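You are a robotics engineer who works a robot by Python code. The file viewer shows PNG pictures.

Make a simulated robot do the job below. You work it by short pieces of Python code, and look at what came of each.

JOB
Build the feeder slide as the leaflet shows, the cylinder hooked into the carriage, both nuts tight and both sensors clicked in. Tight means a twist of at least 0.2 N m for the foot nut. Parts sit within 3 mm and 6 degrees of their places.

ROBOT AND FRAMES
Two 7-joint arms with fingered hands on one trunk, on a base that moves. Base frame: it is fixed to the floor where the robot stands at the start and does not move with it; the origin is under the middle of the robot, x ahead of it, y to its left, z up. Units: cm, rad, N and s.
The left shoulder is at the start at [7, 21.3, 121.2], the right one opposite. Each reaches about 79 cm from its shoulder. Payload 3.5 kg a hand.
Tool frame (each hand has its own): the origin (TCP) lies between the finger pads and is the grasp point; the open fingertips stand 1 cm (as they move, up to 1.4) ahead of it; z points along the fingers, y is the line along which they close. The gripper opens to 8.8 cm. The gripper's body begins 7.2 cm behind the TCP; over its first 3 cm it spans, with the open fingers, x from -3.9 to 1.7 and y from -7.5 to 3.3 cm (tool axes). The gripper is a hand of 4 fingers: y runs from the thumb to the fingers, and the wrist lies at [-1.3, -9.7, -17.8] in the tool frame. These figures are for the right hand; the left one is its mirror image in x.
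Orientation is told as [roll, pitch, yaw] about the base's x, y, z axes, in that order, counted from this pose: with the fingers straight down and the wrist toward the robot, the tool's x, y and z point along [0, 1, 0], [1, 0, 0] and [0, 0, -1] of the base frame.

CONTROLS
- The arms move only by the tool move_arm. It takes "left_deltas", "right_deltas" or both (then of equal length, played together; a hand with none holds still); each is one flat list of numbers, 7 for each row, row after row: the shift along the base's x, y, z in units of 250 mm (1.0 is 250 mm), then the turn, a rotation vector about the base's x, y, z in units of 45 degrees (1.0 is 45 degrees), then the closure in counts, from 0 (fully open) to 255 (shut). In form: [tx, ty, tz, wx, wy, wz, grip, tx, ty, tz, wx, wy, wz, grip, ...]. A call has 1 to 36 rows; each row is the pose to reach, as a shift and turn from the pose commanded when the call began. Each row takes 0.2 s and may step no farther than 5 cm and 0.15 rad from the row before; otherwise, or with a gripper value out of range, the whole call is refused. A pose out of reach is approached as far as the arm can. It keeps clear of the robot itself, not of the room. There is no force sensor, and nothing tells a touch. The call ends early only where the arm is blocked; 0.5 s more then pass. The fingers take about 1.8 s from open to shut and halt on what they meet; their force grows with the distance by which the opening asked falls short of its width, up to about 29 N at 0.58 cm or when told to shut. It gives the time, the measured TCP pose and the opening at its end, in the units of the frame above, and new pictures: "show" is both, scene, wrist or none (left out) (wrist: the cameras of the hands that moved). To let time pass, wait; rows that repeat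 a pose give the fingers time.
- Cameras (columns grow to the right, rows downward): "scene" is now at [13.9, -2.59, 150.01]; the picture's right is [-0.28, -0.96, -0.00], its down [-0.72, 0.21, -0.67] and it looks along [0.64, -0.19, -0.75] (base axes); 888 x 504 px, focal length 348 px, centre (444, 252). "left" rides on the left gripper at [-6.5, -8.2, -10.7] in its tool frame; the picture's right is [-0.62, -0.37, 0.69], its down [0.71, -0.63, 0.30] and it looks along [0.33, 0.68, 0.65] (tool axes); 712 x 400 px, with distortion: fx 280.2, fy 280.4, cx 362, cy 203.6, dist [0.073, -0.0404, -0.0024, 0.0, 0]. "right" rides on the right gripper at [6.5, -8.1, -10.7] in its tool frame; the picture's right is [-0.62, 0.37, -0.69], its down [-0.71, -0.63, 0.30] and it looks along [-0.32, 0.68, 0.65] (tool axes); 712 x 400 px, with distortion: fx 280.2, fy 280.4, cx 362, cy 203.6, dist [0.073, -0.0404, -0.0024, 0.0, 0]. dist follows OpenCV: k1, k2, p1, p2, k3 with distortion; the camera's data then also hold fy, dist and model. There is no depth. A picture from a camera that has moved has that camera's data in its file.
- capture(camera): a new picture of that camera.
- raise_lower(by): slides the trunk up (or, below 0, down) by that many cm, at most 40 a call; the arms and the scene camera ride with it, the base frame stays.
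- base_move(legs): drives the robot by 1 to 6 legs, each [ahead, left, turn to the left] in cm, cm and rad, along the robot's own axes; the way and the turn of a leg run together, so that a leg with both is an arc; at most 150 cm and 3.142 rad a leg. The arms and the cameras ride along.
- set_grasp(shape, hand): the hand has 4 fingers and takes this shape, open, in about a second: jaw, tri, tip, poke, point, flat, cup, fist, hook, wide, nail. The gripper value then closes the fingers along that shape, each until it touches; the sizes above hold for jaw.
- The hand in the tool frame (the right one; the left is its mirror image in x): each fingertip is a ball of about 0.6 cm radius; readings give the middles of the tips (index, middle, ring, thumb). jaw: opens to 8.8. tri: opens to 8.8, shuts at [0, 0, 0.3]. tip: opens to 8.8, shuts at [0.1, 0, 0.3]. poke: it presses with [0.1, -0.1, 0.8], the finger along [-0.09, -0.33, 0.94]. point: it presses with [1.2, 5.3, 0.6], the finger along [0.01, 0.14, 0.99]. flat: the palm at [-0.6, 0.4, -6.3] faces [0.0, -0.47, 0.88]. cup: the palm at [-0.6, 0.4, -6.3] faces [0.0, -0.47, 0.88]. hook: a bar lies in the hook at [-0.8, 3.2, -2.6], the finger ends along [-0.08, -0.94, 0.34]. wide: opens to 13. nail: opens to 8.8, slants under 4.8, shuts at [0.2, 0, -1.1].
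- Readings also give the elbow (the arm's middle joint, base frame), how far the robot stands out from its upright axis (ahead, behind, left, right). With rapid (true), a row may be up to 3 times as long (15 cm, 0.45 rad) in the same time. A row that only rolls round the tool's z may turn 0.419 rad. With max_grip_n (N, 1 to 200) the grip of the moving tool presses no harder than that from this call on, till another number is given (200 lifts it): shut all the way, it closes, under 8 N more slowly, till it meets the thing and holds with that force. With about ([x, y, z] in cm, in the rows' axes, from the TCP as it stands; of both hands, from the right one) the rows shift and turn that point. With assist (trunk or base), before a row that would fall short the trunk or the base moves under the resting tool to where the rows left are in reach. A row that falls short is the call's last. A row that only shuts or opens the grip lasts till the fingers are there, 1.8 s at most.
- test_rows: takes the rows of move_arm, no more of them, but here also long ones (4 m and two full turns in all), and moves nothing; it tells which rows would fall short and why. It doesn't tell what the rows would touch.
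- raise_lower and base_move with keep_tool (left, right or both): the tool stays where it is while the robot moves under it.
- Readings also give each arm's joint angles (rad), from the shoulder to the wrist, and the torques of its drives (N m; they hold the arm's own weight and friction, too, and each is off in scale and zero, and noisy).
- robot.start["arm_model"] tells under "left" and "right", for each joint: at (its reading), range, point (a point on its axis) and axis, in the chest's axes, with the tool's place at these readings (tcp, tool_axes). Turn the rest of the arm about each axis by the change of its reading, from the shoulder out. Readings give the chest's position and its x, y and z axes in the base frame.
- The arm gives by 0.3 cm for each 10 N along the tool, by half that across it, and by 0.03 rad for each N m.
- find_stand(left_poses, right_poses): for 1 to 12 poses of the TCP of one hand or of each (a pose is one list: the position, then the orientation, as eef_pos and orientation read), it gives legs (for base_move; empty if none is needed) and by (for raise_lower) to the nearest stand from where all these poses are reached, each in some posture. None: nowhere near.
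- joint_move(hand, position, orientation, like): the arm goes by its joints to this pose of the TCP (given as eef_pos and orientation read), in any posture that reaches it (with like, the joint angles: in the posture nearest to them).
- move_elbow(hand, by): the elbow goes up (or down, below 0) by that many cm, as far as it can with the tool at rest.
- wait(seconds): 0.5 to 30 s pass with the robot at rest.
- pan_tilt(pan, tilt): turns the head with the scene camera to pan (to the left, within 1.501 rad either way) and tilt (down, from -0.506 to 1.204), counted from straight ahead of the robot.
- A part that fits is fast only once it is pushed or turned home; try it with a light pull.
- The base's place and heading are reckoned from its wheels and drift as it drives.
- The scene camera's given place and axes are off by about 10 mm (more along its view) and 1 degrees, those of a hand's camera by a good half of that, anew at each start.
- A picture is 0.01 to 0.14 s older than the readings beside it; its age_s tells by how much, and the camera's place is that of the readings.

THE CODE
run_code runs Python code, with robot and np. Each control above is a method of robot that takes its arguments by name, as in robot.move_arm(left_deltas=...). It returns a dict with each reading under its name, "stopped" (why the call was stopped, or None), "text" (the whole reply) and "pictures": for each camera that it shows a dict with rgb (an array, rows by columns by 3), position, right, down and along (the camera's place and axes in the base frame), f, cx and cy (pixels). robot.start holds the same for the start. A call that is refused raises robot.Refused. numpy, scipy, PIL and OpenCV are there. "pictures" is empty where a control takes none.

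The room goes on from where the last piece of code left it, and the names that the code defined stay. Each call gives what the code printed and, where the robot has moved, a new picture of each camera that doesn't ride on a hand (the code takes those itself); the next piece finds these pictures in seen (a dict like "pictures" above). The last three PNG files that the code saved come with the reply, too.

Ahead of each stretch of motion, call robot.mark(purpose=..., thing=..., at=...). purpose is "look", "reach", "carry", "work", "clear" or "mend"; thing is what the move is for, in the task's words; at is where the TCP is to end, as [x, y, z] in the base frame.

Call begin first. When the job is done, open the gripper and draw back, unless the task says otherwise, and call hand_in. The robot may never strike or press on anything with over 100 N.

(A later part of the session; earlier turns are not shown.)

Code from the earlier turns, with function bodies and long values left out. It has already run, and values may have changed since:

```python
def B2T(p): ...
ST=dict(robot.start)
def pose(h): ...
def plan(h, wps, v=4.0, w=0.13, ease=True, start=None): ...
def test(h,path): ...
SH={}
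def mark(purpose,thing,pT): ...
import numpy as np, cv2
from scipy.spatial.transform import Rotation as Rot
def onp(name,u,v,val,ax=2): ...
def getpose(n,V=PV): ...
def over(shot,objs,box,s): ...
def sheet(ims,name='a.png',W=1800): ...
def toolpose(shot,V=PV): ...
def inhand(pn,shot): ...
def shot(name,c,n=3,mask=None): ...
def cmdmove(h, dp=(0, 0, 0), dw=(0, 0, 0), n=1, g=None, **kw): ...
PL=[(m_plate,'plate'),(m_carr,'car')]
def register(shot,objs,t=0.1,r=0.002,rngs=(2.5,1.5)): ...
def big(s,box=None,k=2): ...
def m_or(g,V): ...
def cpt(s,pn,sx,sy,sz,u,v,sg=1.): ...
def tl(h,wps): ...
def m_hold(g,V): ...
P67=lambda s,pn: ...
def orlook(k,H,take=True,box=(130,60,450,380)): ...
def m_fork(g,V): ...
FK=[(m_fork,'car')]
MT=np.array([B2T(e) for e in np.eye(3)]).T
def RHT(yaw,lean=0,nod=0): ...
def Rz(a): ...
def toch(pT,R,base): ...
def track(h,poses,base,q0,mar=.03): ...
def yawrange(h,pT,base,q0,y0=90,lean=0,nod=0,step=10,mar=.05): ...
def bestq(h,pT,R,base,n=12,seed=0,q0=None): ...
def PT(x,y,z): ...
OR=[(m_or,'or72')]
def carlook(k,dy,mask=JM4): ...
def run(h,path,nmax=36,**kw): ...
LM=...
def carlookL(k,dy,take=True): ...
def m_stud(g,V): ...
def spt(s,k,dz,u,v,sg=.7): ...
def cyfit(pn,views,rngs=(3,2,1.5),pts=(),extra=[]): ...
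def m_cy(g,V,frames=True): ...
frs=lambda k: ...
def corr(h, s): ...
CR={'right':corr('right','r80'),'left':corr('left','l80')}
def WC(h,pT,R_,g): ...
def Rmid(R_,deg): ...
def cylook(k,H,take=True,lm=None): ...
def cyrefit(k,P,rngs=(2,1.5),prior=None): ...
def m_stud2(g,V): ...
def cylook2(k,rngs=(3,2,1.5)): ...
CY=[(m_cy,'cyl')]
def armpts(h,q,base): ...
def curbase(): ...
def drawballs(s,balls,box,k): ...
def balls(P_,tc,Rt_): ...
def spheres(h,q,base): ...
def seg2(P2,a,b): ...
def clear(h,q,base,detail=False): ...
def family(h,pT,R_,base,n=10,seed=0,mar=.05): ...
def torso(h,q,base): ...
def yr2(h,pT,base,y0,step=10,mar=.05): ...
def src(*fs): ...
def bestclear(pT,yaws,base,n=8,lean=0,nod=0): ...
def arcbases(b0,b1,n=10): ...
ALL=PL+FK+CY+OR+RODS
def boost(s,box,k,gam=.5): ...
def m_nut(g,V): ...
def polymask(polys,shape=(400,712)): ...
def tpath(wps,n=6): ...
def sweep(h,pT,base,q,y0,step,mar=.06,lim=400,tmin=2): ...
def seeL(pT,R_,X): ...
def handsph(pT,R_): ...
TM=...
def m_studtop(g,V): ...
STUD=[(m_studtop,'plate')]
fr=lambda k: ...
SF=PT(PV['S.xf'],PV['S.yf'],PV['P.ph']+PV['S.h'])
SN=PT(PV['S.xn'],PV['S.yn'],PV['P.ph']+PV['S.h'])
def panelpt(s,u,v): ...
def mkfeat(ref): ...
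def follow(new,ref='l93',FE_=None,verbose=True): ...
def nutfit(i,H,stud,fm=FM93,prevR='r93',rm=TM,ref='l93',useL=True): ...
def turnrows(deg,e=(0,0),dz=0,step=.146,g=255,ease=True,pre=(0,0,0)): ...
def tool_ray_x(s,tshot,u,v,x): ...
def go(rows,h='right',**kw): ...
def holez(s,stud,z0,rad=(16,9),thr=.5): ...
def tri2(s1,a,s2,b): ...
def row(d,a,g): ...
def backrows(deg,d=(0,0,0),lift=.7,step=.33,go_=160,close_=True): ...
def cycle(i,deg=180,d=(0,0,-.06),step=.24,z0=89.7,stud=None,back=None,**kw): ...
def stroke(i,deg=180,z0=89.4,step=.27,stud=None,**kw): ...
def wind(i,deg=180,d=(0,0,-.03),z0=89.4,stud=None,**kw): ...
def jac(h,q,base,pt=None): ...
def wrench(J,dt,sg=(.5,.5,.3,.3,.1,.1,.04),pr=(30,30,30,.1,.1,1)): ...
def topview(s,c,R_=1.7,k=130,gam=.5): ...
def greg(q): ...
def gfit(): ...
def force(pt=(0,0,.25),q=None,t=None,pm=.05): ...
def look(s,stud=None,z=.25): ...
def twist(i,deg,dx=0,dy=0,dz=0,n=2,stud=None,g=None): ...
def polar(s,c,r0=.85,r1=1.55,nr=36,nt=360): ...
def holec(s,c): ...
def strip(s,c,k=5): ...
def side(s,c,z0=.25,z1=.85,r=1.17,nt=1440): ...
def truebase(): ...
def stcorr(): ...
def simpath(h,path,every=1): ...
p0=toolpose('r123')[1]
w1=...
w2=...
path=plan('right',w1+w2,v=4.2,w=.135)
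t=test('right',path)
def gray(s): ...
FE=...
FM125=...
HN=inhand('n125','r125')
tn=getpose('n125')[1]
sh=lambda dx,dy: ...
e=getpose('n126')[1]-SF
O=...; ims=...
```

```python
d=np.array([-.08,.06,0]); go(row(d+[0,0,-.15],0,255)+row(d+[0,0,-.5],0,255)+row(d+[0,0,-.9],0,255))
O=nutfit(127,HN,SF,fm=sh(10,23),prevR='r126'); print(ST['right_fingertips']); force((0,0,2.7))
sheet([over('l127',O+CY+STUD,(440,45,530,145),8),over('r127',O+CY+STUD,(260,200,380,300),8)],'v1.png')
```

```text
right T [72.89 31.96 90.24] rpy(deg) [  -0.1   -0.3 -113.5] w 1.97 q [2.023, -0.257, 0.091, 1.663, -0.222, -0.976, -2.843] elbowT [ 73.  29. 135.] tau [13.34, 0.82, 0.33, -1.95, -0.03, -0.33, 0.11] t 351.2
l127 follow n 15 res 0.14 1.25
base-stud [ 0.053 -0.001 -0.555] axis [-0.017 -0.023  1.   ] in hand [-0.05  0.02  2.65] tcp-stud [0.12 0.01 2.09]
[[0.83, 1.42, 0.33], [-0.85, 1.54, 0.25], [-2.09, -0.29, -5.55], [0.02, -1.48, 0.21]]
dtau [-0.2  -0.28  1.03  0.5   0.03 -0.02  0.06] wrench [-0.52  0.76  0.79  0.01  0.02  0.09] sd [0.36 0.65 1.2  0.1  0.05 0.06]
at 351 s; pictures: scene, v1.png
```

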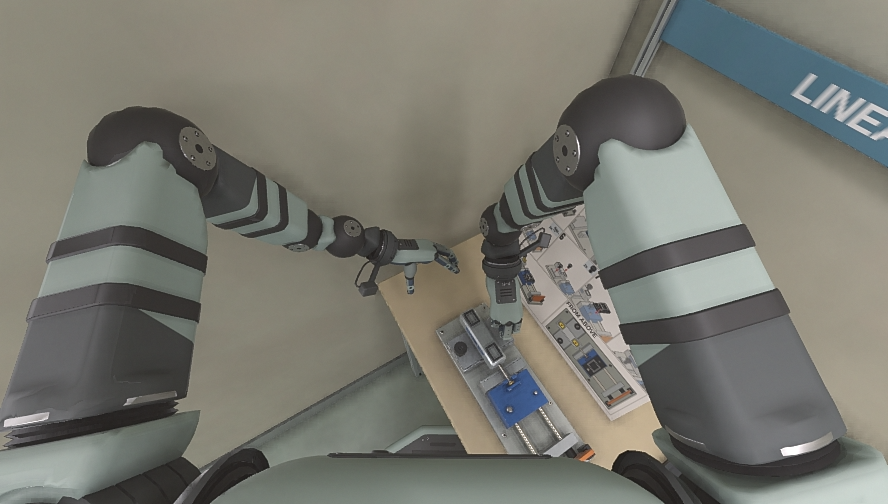

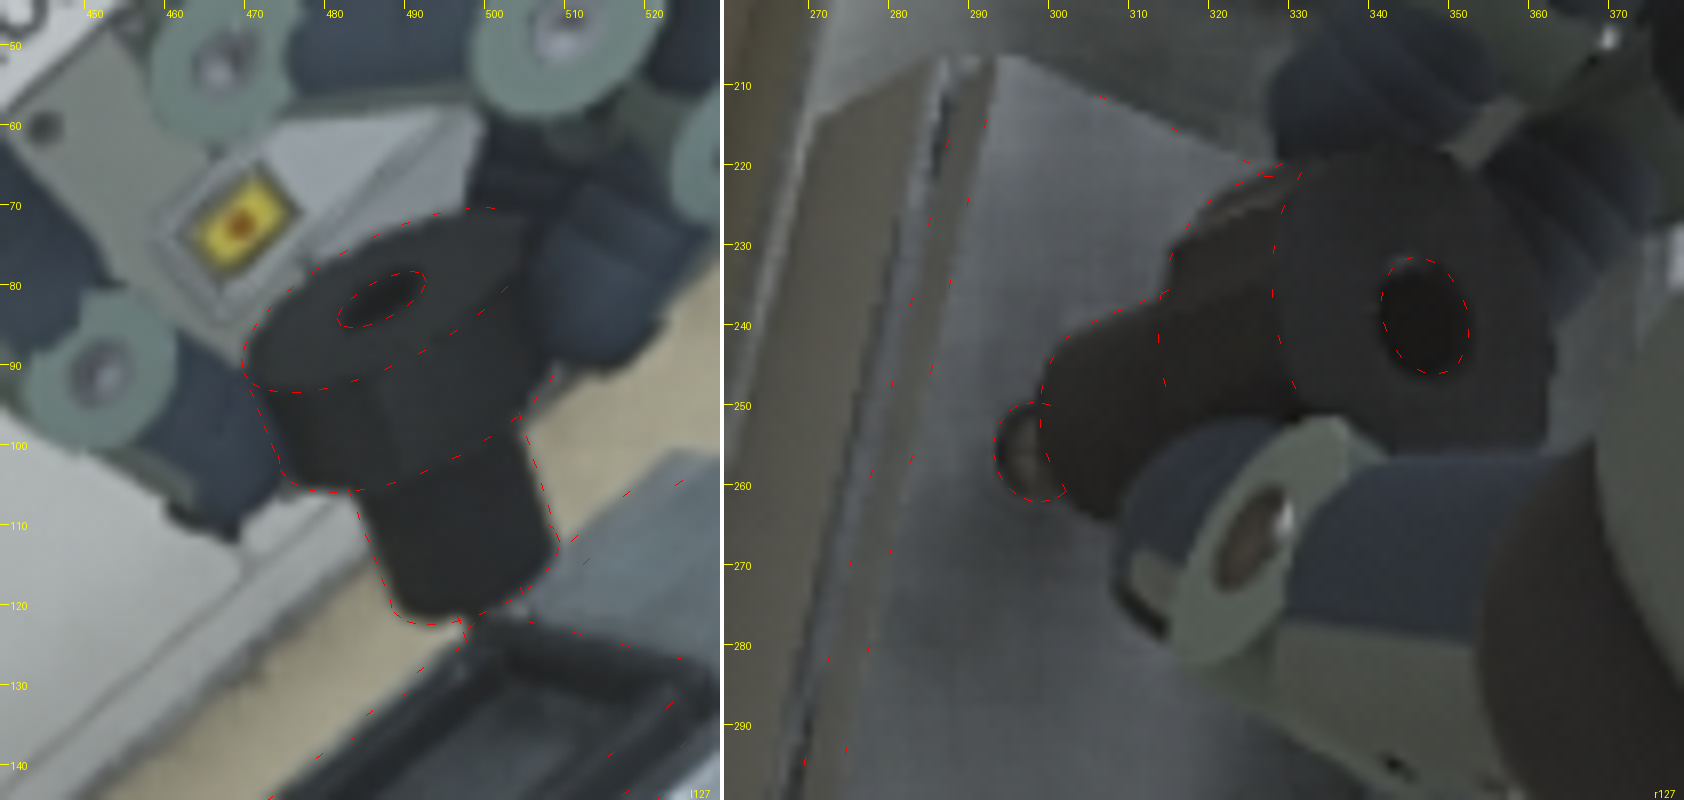

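```python
cmdmove('right',(-.05,0,-.92),n=3)
O=nutfit(128,HN,SF,fm=sh(13,32),prevR='r127'); print(ST['right_fingertips']); force((0,0,2.7))
print(holez('l128',SF,89.85,rad=(8.5,4.6)))
for deg in (-300,-330,-360,-375): print(deg,robot.test_rows(right_deltas=turnrows(deg,step=.27))['text'].split('\n')[0][:200])
q=np.array(ST['right_joint angles'])
for y in range(240,-131,-20):
    q,e=track('right',[(B2T(pose('right')[0]),RHT(y))]*2,curbase(),q)[1]; print(y,q.round(2),round(e,2),armpts('right',q,curbase())[0][3].round(0),round(clear('right',q,truebase())[0],1),round(torso('right',q,curbase()),1))
sheet([over('l128',O+CY+STUD,(440,45,530,145),8),over('r128',O+CY+STUD,(260,200,380,300),8)],'v1.png')
```

```text
right T [72.87 31.93 89.46] rpy(deg) [  -0.1   -0.4 -113.5] w 1.99 q [1.995, -0.244, 0.108, 1.648, -0.175, -0.969, -2.868] elbowT [ 74.  29. 134.] tau [12.21, 0.78, -0.14, -1.88, 0.12, 0.1, -0.01] t 352.1
l128 follow n 16 res 0.1 1.21
base-stud [ 0.001 -0.005 -1.287] axis [-0.011 -0.009  1.   ] in hand [-0.05  0.02  2.59] tcp-stud [0.07 0.01 1.3 ]
[[0.83, 1.42, 0.33], [-0.77, 1.41, 0.26], [-2.09, -0.29, -5.55], [-0.03, -1.51, 0.18]]
dtau [-1.38 -0.21  0.4   0.52  0.16  0.42 -0.06] wrench [ 0.15  0.35  5.06  0.01  0.01 -0.05] sd [0.36 0.65 1.2  0.1  0.05 0.06]
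(np.float64(89.84), array([ 0.67, -0.23]), array([490.41,  90.77]))
-300 every row is in reach
-330 every row is in reach
-360 every row is in reach
-375 every row is in reach
240 [ 1.96 -0.19  0.14  1.6  -0.17 -0.98 -2.78] 0.0 [ 76.  28. 134.] 5.6 18.6
220 [ 1.95 -0.    0.22  1.65 -0.14 -0.89 -2.56] 0.01 [ 80.  26. 133.] 5.0 19.1
200 [ 1.95  0.17  0.28  1.73 -0.13 -0.74 -2.34] 0.01 [ 85.  23. 133.] 5.5 19.8
180 [ 1.95  0.32  0.32  1.84 -0.11 -0.53 -2.14] 0.01 [ 88.  20. 133.] 6.9 20.6
160 [ 1.96  0.45  0.34  1.96 -0.11 -0.28 -1.94] 0.01 [ 90.  18. 133.] 7.1 19.1
140 [ 1.95  0.54  0.36  2.09 -0.1   0.02 -1.74] 0.01 [ 92.  16. 132.] 7.7 15.3
120 [ 1.93  0.59  0.39  2.2  -0.08  0.34 -1.51] 0.02 [ 93.  15. 131.] 8.7 12.2
100 [ 1.89  0.56  0.44  2.29  0.    0.67 -1.17] 0.0 [ 92.  16. 131.] 9.0 10.5
80 [ 1.88  0.39  0.55  2.33  0.39  0.93 -0.45] 0.01 [ 89.  20. 131.] 7.7 10.7
60 [1.81 0.08 0.71 2.3  1.13 0.88 0.63] 0.0 [ 82.  26. 130.] 6.8 10.3
40 [ 1.77 -0.08  0.77  2.23  1.38  0.62  1.16] 0.0 [ 78.  28. 129.] 6.2 9.2
20 [ 1.77 -0.15  0.82  2.11  1.44  0.35  1.41] 0.0 [ 76.  29. 129.] 6.2 10.0
0 [ 1.77 -0.18  0.84  1.97  1.44  0.1   1.58] 0.0 [ 75.  29. 129.] 6.6 12.0
-20 [ 1.76 -0.19  0.85  1.81  1.44 -0.13  1.72] 0.0 [ 74.  30. 128.] 6.7 14.9
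-40 [ 1.73 -0.17  0.85  1.66  1.44 -0.33  1.85] 0.0 [ 75.  29. 128.] 7.3 18.4
-60 [ 1.71 -0.14  0.86  1.52  1.44 -0.5   2.  ] 0.01 [ 76.  29. 127.] 8.2 19.3
-80 [ 1.68 -0.07  0.89  1.42  1.43 -0.63  2.17] 0.01 [ 78.  29. 126.] 9.3 18.8
-100 [ 1.63  0.05  0.97  1.37  1.42 -0.69  2.39] 0.0 [ 81.  27. 125.] 7.3 18.5
-120 [ 1.57  0.21  1.09  1.39  1.38 -0.68  2.67] 0.0 [ 85.  25. 124.] 5.6 18.6
at 352 s; pictures: scene, v1.png
```

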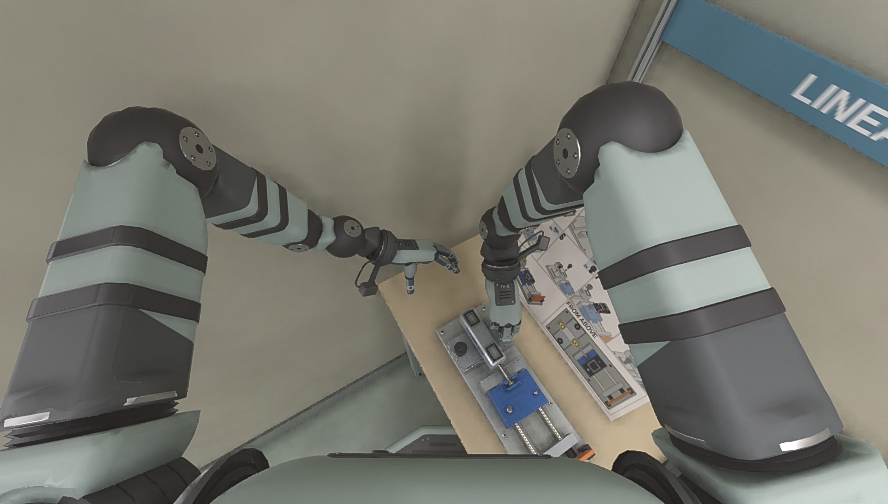

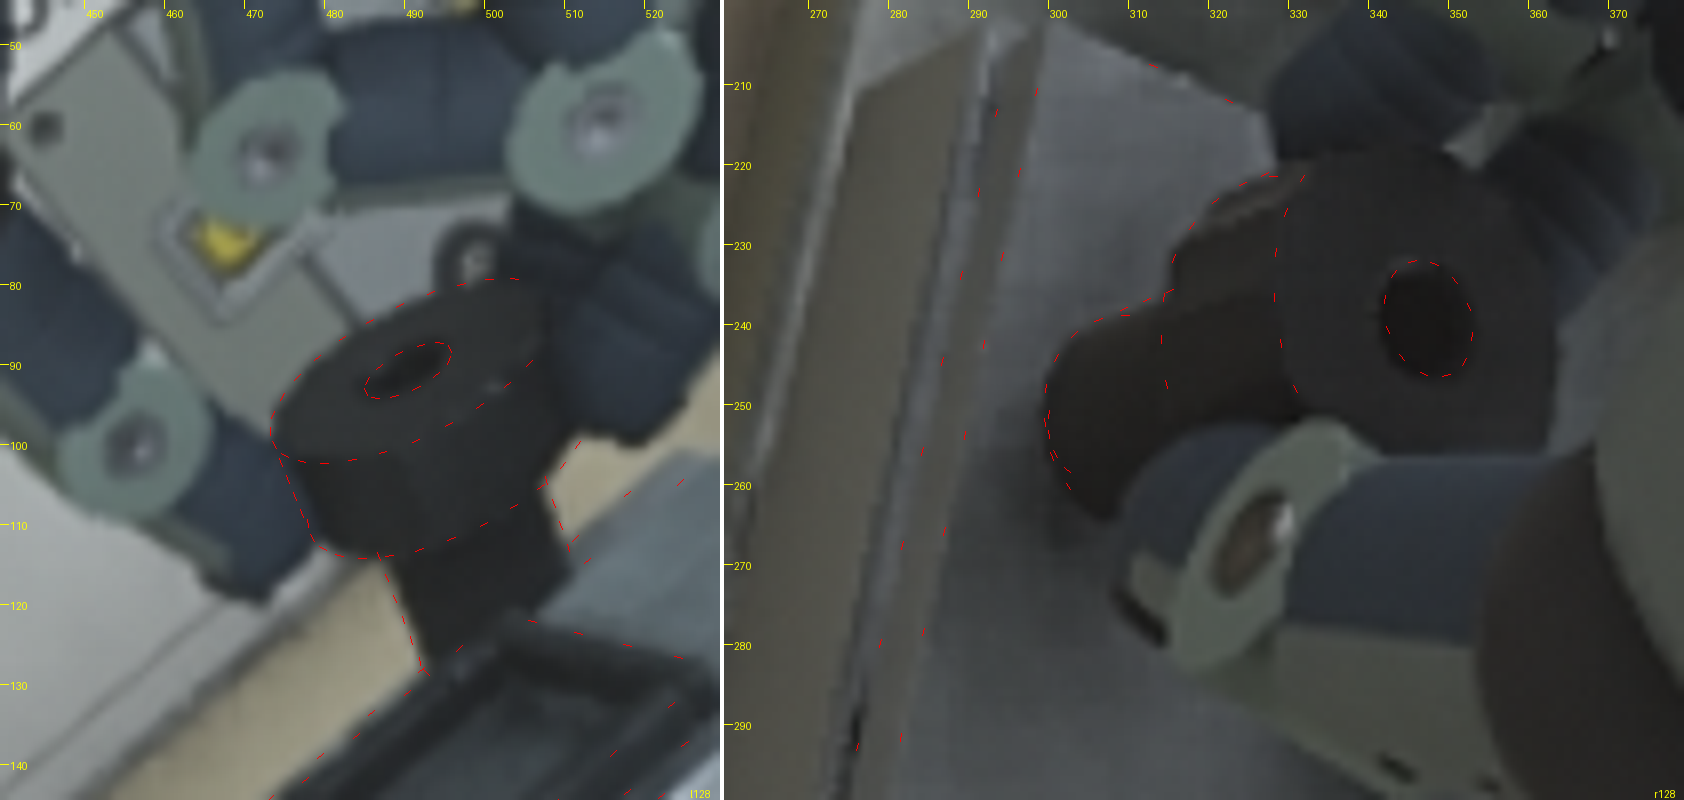

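```python
import inspect
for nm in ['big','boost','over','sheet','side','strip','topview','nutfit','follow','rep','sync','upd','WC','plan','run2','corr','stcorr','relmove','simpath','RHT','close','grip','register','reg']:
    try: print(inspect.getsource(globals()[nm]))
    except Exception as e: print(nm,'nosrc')
shot('r129','right',3,mask=TM); shot('l129','left',4,mask=LM); shot('s129','scene',2)
from PIL import Image
Image.fromarray(np.vstack([SH['r129']['rgb'],SH['l129']['rgb']]).astype(np.uint8)).resize((1068,1200)).save('a.png')
Image.fromarray(SH['s129']['rgb'].astype(np.uint8)).save('b.png')
```

```text
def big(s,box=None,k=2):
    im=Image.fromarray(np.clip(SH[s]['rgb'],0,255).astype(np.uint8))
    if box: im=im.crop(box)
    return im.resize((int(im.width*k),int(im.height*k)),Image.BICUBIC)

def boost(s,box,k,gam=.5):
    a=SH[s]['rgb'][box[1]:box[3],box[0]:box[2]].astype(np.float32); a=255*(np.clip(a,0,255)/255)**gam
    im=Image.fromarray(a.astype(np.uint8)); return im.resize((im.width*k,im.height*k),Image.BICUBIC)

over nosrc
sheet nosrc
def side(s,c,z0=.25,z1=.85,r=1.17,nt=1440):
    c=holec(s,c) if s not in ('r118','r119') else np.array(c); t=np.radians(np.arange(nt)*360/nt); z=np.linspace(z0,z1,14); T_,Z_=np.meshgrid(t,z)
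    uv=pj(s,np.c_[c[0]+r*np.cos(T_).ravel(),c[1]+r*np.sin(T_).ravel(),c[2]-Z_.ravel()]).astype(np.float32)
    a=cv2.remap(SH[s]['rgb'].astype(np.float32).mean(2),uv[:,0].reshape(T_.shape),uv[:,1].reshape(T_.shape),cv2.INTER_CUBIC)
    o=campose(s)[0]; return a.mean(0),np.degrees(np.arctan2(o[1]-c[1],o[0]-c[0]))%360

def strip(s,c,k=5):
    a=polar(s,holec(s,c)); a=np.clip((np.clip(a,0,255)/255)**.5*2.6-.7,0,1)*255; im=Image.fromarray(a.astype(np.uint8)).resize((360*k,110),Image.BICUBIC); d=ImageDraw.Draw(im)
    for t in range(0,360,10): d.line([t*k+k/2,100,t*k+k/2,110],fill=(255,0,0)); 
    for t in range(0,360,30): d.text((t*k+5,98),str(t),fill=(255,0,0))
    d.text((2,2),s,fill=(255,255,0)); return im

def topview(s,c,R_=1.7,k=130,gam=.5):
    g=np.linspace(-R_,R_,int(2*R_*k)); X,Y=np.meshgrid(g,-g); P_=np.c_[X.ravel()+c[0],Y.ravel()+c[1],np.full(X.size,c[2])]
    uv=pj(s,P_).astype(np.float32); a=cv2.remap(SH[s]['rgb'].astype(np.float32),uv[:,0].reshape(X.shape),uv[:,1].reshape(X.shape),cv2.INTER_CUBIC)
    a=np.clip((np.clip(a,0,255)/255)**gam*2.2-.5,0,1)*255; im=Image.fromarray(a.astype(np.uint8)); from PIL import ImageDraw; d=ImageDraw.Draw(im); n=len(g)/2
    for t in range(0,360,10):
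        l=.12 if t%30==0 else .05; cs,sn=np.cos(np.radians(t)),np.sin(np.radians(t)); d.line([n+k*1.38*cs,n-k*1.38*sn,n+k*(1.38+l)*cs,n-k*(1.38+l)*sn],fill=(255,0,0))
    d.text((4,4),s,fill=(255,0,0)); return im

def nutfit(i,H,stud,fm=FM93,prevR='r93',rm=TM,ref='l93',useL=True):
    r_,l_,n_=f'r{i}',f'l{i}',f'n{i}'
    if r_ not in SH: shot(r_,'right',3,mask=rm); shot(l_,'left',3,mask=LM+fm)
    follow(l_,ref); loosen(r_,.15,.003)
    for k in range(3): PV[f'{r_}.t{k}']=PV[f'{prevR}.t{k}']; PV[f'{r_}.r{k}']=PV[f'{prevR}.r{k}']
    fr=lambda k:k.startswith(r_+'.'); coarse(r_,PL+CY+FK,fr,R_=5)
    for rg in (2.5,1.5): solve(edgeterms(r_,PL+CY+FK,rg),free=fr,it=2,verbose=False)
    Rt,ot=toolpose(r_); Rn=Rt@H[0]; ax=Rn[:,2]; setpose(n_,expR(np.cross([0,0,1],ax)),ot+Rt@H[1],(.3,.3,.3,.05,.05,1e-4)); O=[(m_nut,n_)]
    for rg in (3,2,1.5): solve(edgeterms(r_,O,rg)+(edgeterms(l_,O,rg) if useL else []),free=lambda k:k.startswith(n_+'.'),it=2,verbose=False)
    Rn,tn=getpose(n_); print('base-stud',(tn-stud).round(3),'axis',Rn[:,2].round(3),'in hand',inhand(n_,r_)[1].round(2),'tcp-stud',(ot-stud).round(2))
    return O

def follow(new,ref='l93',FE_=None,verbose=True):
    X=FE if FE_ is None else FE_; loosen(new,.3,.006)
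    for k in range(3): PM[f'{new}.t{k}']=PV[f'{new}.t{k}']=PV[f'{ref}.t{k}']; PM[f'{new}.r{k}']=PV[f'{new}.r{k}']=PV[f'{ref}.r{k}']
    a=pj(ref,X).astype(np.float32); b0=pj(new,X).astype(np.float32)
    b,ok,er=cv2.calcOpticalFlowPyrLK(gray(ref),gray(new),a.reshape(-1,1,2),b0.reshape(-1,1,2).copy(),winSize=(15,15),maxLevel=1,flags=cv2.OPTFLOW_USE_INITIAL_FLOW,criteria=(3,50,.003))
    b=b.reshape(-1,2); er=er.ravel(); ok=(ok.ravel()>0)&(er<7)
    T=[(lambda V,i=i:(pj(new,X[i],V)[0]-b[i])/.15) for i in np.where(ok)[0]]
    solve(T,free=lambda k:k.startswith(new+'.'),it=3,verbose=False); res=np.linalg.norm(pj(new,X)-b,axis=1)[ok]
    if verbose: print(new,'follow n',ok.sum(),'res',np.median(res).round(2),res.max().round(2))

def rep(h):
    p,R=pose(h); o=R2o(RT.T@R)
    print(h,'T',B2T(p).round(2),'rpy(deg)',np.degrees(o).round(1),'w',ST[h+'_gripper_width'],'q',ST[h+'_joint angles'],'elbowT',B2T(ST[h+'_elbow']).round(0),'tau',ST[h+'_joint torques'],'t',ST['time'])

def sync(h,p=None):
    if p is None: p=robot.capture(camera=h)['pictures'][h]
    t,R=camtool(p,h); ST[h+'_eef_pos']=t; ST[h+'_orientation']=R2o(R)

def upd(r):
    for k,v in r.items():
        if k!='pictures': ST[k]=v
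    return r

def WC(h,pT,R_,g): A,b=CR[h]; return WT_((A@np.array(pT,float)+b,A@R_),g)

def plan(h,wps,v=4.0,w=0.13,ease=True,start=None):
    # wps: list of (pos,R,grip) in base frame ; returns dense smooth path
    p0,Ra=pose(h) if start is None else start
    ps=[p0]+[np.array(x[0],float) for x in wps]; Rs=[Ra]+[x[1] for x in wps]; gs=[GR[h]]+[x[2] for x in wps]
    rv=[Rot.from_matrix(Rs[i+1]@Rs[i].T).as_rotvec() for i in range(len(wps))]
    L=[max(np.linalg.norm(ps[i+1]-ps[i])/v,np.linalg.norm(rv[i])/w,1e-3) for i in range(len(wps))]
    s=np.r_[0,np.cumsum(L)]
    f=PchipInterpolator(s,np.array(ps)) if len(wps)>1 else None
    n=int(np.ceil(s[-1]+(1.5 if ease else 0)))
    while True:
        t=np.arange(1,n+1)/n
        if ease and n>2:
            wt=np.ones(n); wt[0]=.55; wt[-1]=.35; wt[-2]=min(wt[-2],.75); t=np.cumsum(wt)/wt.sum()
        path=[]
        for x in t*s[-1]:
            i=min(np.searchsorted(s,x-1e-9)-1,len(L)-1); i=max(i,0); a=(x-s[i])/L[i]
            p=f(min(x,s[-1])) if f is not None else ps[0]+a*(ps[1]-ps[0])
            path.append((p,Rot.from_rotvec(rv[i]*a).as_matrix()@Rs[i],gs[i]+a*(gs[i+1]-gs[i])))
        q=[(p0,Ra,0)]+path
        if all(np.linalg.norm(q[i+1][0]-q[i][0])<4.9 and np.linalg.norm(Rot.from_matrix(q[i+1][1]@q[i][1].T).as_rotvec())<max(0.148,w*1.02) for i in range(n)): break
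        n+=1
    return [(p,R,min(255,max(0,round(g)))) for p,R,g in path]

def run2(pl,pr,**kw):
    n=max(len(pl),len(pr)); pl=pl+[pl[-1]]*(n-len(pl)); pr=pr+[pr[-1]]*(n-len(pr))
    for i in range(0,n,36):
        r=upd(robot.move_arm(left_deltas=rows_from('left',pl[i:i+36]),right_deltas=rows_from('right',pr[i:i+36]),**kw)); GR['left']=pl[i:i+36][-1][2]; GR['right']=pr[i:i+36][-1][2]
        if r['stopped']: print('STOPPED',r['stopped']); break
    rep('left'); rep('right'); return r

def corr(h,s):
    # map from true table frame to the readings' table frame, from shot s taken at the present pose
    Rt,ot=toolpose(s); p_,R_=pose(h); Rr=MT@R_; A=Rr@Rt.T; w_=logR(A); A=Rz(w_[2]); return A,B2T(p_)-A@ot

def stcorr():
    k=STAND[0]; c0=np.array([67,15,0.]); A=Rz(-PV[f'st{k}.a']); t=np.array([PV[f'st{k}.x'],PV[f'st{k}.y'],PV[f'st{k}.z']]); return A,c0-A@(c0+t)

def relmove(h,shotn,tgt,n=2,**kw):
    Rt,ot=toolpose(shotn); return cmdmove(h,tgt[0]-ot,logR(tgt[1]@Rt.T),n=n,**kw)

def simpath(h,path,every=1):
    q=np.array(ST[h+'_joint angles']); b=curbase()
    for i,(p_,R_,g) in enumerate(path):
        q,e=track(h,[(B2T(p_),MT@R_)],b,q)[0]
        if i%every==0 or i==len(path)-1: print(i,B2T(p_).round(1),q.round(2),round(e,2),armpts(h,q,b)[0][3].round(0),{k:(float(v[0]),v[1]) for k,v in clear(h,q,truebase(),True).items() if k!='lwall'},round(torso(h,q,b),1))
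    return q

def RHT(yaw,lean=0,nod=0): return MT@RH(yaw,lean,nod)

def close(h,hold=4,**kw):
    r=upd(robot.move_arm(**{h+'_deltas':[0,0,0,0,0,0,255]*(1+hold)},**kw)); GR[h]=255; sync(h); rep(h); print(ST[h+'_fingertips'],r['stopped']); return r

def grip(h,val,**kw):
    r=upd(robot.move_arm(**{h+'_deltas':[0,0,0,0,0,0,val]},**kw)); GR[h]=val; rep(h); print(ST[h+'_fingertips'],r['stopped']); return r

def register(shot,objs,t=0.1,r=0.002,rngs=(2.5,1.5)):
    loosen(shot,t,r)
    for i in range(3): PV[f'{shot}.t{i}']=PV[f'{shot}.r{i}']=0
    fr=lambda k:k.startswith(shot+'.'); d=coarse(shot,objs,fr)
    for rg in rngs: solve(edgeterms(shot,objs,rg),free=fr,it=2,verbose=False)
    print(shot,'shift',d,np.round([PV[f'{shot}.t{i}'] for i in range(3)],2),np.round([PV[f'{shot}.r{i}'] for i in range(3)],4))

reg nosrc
at 352 s; pictures: a.png, b.png
```

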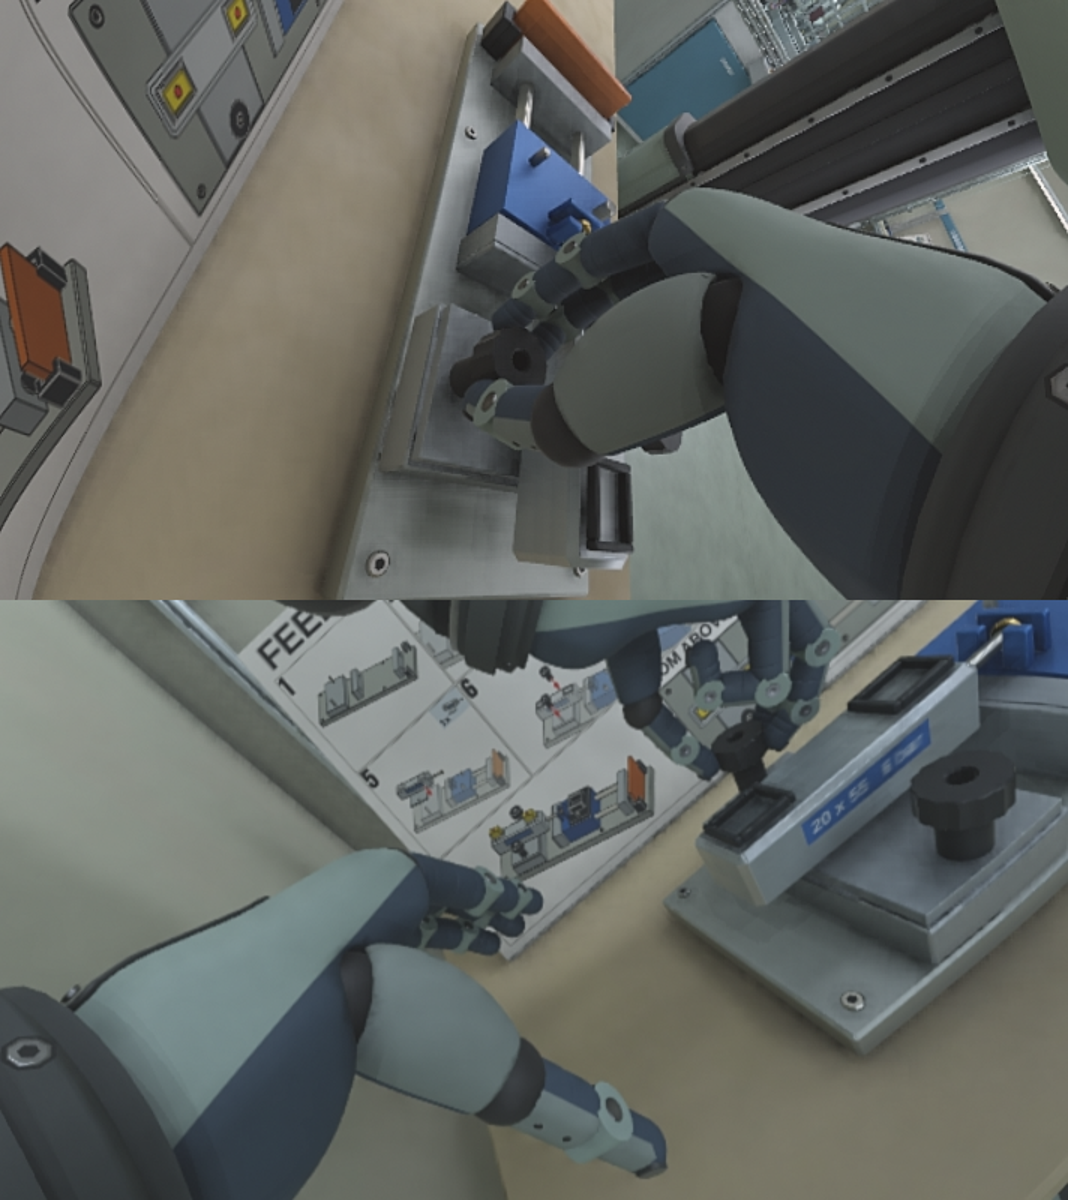

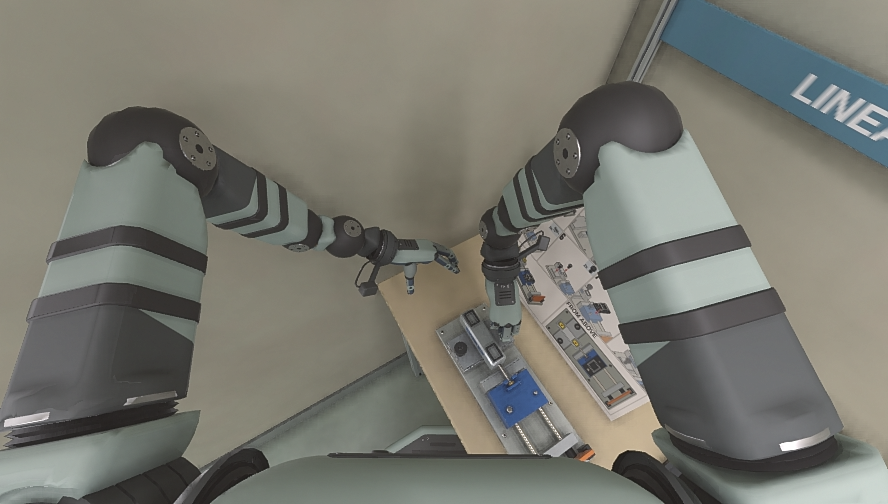

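```python
follow('l129',verbose=True); print(holez('l129',SF,89.8,rad=(8.5,4.6)))
register('r129',PL+CY+FK,.15,.003); print((toolpose('r129')[1]-SF).round(2))
mark('work','foot nut 2 (screw down)',SF+[0,0,1.2])
try:
    r=go(turnrows(-360,e=(-.05,0),step=.27))
except robot.Refused as ex:
    print('refused',ex); r=go(turnrows(-360,step=.27))
shot('r130','right',3,mask=TM); shot('l130','left',4,mask=LM); follow('l130'); print(holez('l130',SF,89.75,rad=(8.5,4.6)),ST['right_fingertips'])
register('r130',PL+CY+FK,.15,.003); print((toolpose('r130')[1]-SF).round(2))
W=Image.new('RGB',(1500,1000))
W.paste(boost('l129',(440,50,565,150),6,.7),(0,0)); W.paste(boost('l130',(440,50,565,150),6,.7),(750,0))
W.paste(boost('r129',(260,190,447,290),4,.7),(0,600)); W.paste(boost('r130',(260,190,447,290),4,.7),(750,600)); W.save('a.png')
```

```text
l129 follow n 16 res 0.1 1.24
(np.float64(89.835), array([ 0.57, -0.22]), array([490.34,  90.84]))
r129 shift [-1.5  0.5] [-0.07 -0.    0.03] [-0.0022  0.0003 -0.0007]
[0.08 0.01 1.3 ]
right T [72.78 31.93 89.25] rpy(deg) [  -0.    -0.1 -113.6] w 1.79 q [1.705, 0.161, 0.904, 1.522, 1.183, -0.766, 2.717] elbowT [ 83.  26. 127.] tau [13.45, -0.6, 3.12, -0.63, 0.32, -0.56, -0.02] t 357.8
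l130 follow n 14 res 0.16 0.96
(np.float64(89.755), array([ 0.55, -0.19]), array([490.06,  92.33])) [[0.64, 1.42, 0.34], [-0.77, 1.41, 0.26], [-2.09, -0.29, -5.55], [-0.03, -1.51, 0.18]]
r130 shift [-2.   0.5] [-0.03  0.    0.13] [-0.0019  0.0017 -0.0011]
[0.03 0.01 1.2 ]
at 358 s; pictures: scene, a.png
```

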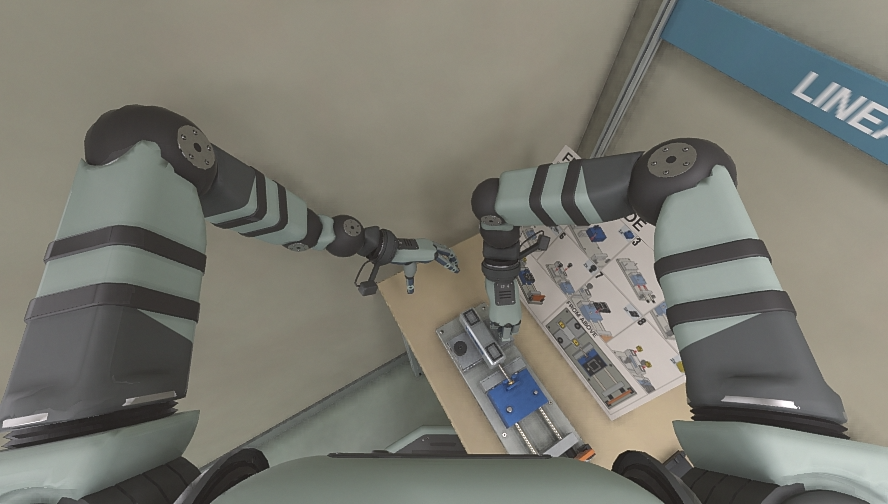

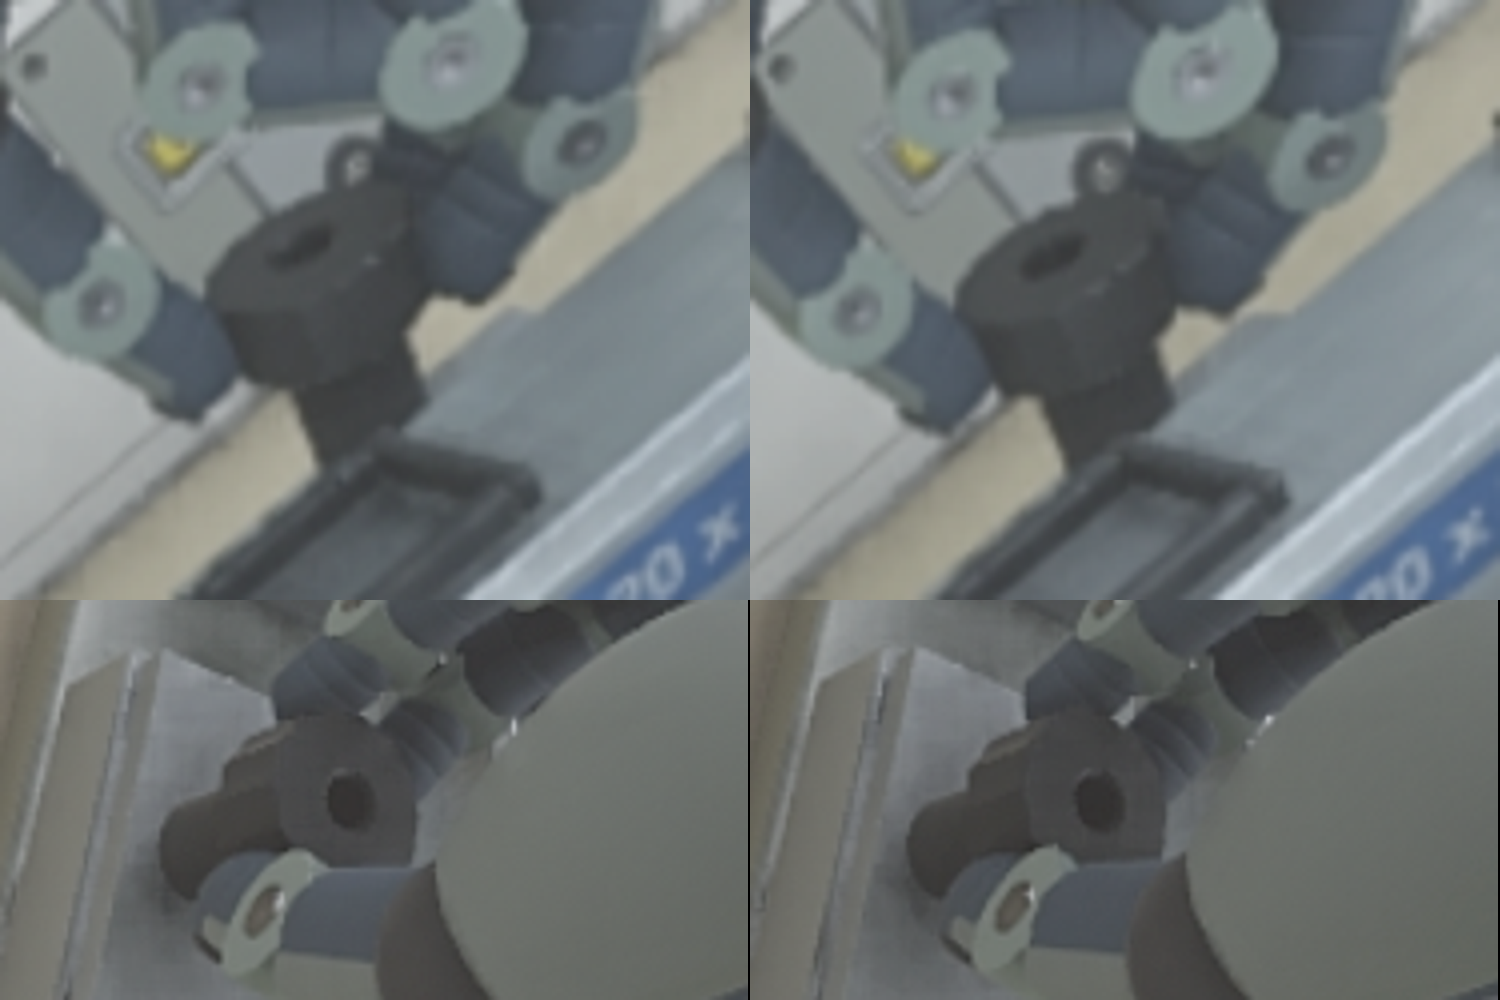

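```python
rows=backrows(360,(0,0,.12))
t=robot.test_rows(right_deltas=rows); print(len(rows)//7,t['text'][:400])
q=np.array(ST['right_joint angles']); b=curbase(); p0,R0_=pose('right'); p0=B2T(p0); R0T=MT@R0_
for a in range(0,361,30):
    q,e=track('right',[(p0+[0,0,.7],Rz(np.radians(a))@R0T)],b,q)[0]
    print(a,q.round(2),round(e,2),{k:(round(float(v[0]),1),v[1]) for k,v in clear('right',q,truebase(),True).items() if k!='lwall'})
print(robot.start['arm_model']['right']['range'] if 'range' in robot.start['arm_model']['right'] else [j['range'] for j in robot.start['arm_model']['right']['joints']])
```

```text
24 every row is in reach
right fingertips at the last pose, as now bent (base frame): [[78.7, 4.1, 89.0], [77.7, 5.1, 89.0], [77.9, 7.3, 94.8], [80.3, 6.8, 89.1]]
0 [ 1.71  0.12  0.89  1.46  1.2  -0.81  2.69] 0.0 {'panel': (6.4, 6), 'wedge': (10.4, 6), 'wall': (28.8, 0)}
30 [ 1.79 -0.11  0.74  1.5   1.2  -0.79  2.32] 0.0 {'panel': (9.7, 6), 'wedge': (14.1, 6), 'wall': (34.7, 0)}
60 [ 1.88 -0.26  0.67  1.65  1.16 -0.62  2.06] 0.0 {'panel': (8.2, 7), 'wedge': (19.6, 6), 'wall': (39.1, 0)}
90 [ 1.96 -0.36  0.65  1.86  1.09 -0.34  1.85] 0.0 {'panel': (7.1, 7), 'wedge': (19.1, 5), 'wall': (38.2, 7)}
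120 [ 1.99 -0.37  0.66  2.07  1.1   0.05  1.61] 0.0 {'panel': (6.8, 7), 'wedge': (18.4, 5), 'wall': (37.8, 7)}
150 [ 1.99 -0.33  0.59  2.25  1.05  0.48  1.29] 0.0 {'panel': (6.5, 7), 'wedge': (18.4, 5), 'wall': (37.5, 7)}
180 [ 2.01 -0.09  0.47  2.35  0.68  0.89  0.46] 0.02 {'panel': (7.4, 7), 'wedge': (19.0, 5), 'wall': (34.3, 0)}
210 [ 2.02  0.29  0.23  2.32 -0.2   0.72 -0.97] 0.0 {'panel': (9.1, 7), 'wedge': (14.1, 1), 'wall': (24.5, 0)}
240 [ 2.04  0.34  0.14  2.18 -0.37  0.24 -1.49] 0.0 {'panel': (8.7, 7), 'wedge': (10.5, 1), 'wall': (23.4, 0)}
270 [ 2.04  0.26  0.11  2.   -0.41 -0.21 -1.79] 0.0 {'panel': (7.5, 7), 'wedge': (8.8, 2), 'wall': (25.0, 0)}
300 [ 2.01  0.11  0.1   1.81 -0.43 -0.58 -2.06] 0.01 {'panel': (6.8, 6), 'wedge': (8.8, 2), 'wall': (27.5, 1)}
330 [ 1.98 -0.09  0.06  1.66 -0.45 -0.85 -2.35] 0.0 {'panel': (5.3, 6), 'wedge': (9.2, 6), 'wall': (30.3, 1)}
360 [ 1.99 -0.34 -0.04  1.59 -0.48 -0.99 -2.69] 0.0 {'panel': (6.4, 6), 'wedge': (10.4, 6), 'wall': (31.6, 6)}
[[-1.15192, 2.96706], [-0.40143, 2.56563], [-2.56563, 2.56563], [0.03491, 2.51327], [-1.46608, 1.46608], [-2.00713, 2.00713], [-3.00197, 3.00197]]
at 358 s; pictures: scene
```

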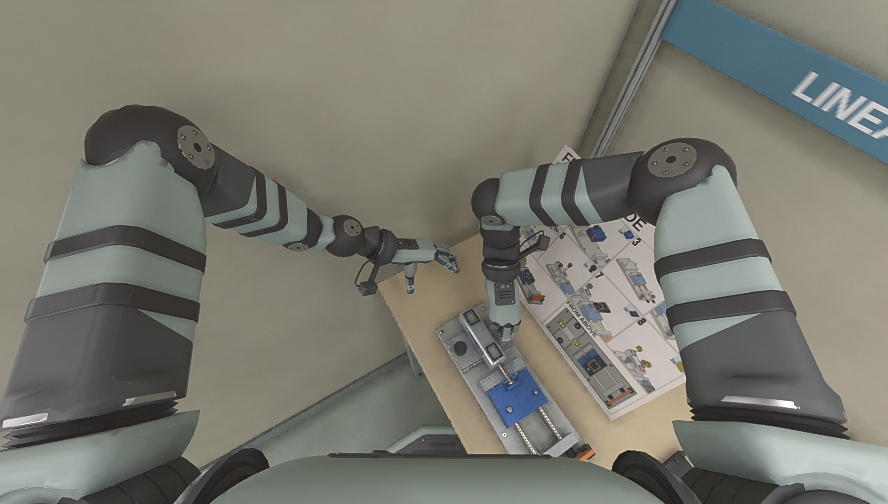

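```python
def fwind(i,deg=360,d=(0,0,.12),z0=89.7,lift=1.3,**kw):
    r=go(backrows(deg,d,lift=lift,step=.31),**kw)
    shot(f'r{i}','right',3,mask=TM); shot(f'l{i}','left',4,mask=LM); follow(f'l{i}',verbose=False); print(holez(f'l{i}',SF,z0,rad=(8.5,4.6)),ST['right_fingertips'])
    look(f'r{i}',SF); print('tcp-stud',(toolpose(f'r{i}')[1]-SF).round(2))
def fstroke(i,deg=360,e=(0,0),dz=-.1,z0=89.7,step=.27,**kw):
    try: r=go(turnrows(-deg,e=e,dz=dz,step=step),**kw)
    except robot.Refused as ex:
        print('refused',ex); r=go(turnrows(-deg,step=step),**kw)
    shot(f'r{i}','right',3,mask=TM); shot(f'l{i}','left',4,mask=LM); follow(f'l{i}',verbose=False); print(holez(f'l{i}',SF,z0,rad=(8.5,4.6)),ST['right_fingertips'])
    look(f'r{i}',SF); print('tcp-stud',(toolpose(f'r{i}')[1]-SF).round(2))
def pair(i,j):
    W=Image.new('RGB',(1500,1000))
    W.paste(boost(f'l{i}',(440,50,565,150),6,.7),(0,0)); W.paste(boost(f'l{j}',(440,50,565,150),6,.7),(750,0))
    W.paste(boost(f'r{i}',(260,190,447,290),4,.7),(0,600)); W.paste(boost(f'r{j}',(260,190,447,290),4,.7),(750,600)); W.save('a.png')
fwind(131,360,(0,0,.12),89.75); pair(130,131)
```

```text
right T [72.76 31.93 89.24] rpy(deg) [  -0.3   -0.1 -113.4] w 1.68 q [1.995, -0.298, 0.026, 1.644, -0.33, -0.951, -2.791] elbowT [ 72.  29. 133.] tau [13.45, 1.68, -0.42, -3.45, 0.02, -0.23, 0.01] t 365.4
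(np.float64(89.745), array([ 0.53, -0.17]), array([490.2 ,  92.23])) [[0.71, 1.51, 0.38], [-0.74, 1.37, 0.39], [-2.12, -0.61, -4.71], [-0.09, -1.71, 0.3]]
r131 shift [-2.5  1.5] [-0.05 -0.03  0.14] [-0.0032  0.0015 -0.0002]
knob in hand [ 0.01 -0.02  0.25] tcp z 89.25
tcp-stud [-0.01 -0.01  1.19]
at 365 s; pictures: scene, a.png
```

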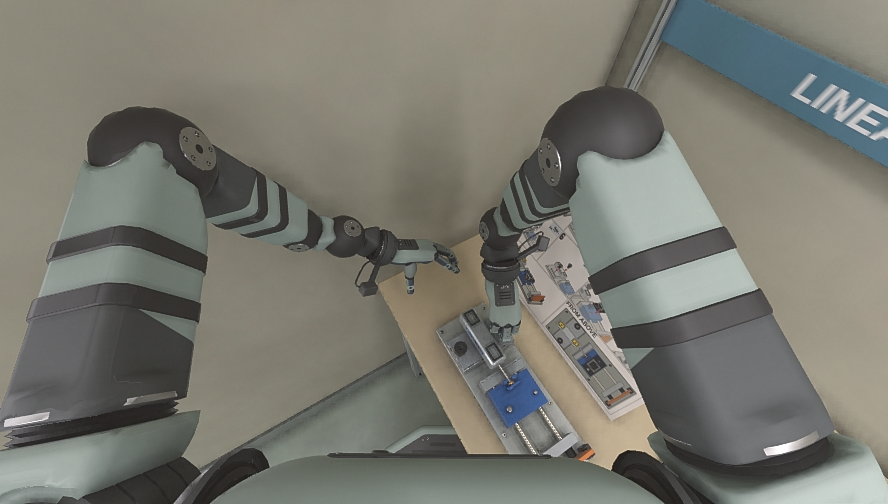

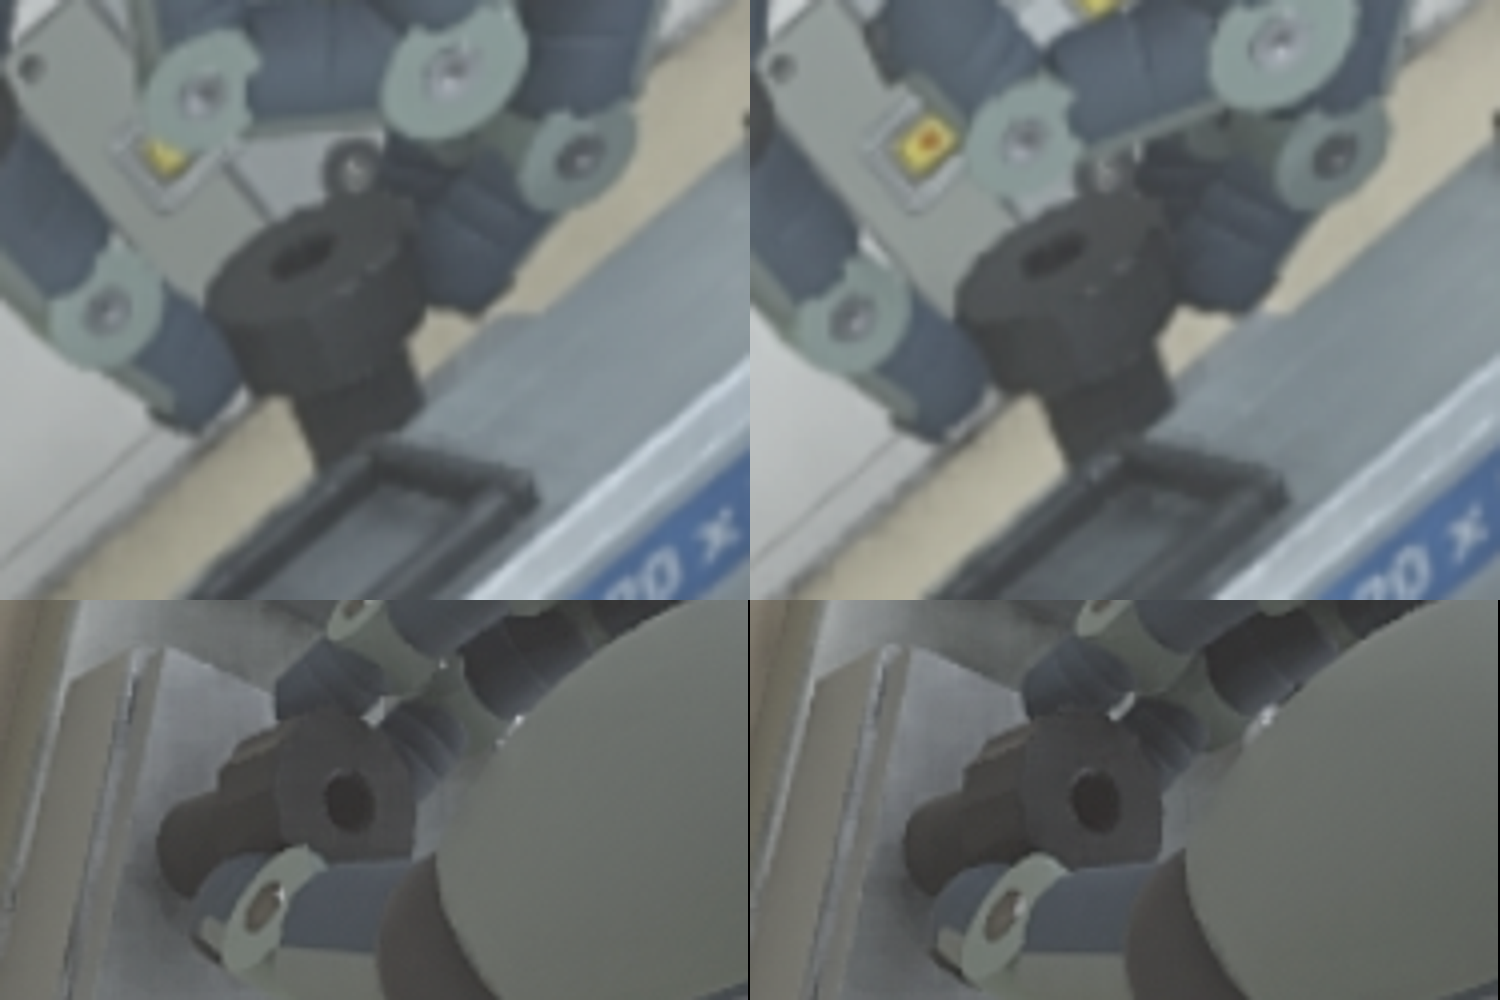

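```python
fstroke(132,360,dz=-.07,z0=89.65); fwind(133,360,(0,0,.1),89.65); pair(132,133)
```

```text
right T [72.75 31.92 89.28] rpy(deg) [  -0.2   -0.4 -113.5] w 1.63 q [1.703, 0.15, 0.885, 1.51, 1.166, -0.778, 2.716] elbowT [ 83.  26. 127.] tau [15.05, -0.2, 2.92, -1.84, 0.68, -0.21, 0.06] t 371.2
(np.float64(89.655), array([ 0.49, -0.16]), array([490.34,  93.23])) [[0.65, 1.46, 0.29], [-0.74, 1.37, 0.39], [-2.11, -0.38, -5.5], [-0.01, -1.6, 0.18]]
r132 shift [-1.5  0.5] [-0.02  0.    0.05] [-0.0034  0.0014 -0.0011]
knob in hand [-0.01  0.    0.25] tcp z 89.2
tcp-stud [ 0.01 -0.    1.15]
right T [72.66 31.79 89.35] rpy(deg) [  -0.4   -0.1 -113.5] w 1.69 q [2.004, -0.283, 0.049, 1.655, -0.291, -0.955, -2.808] elbowT [ 72.  29. 134.] tau [13.34, 1.23, -0.3, -3.65, -0.11, -0.12, -0.02] t 378.9
(np.float64(89.66), array([ 0.53, -0.17]), array([490.4 ,  93.31])) [[0.76, 1.49, 0.35], [-0.74, 1.48, 0.44], [-2.15, -0.65, -4.71], [0.0, -1.78, 0.26]]
r133 shift [-1.  0.] [0.   0.05 0.07] [-0.0033  0.0009 -0.0002]
knob in hand [ 0.02 -0.09  0.25] tcp z 89.3
tcp-stud [-0.06 -0.07  1.25]
at 379 s; pictures: scene, a.png
```

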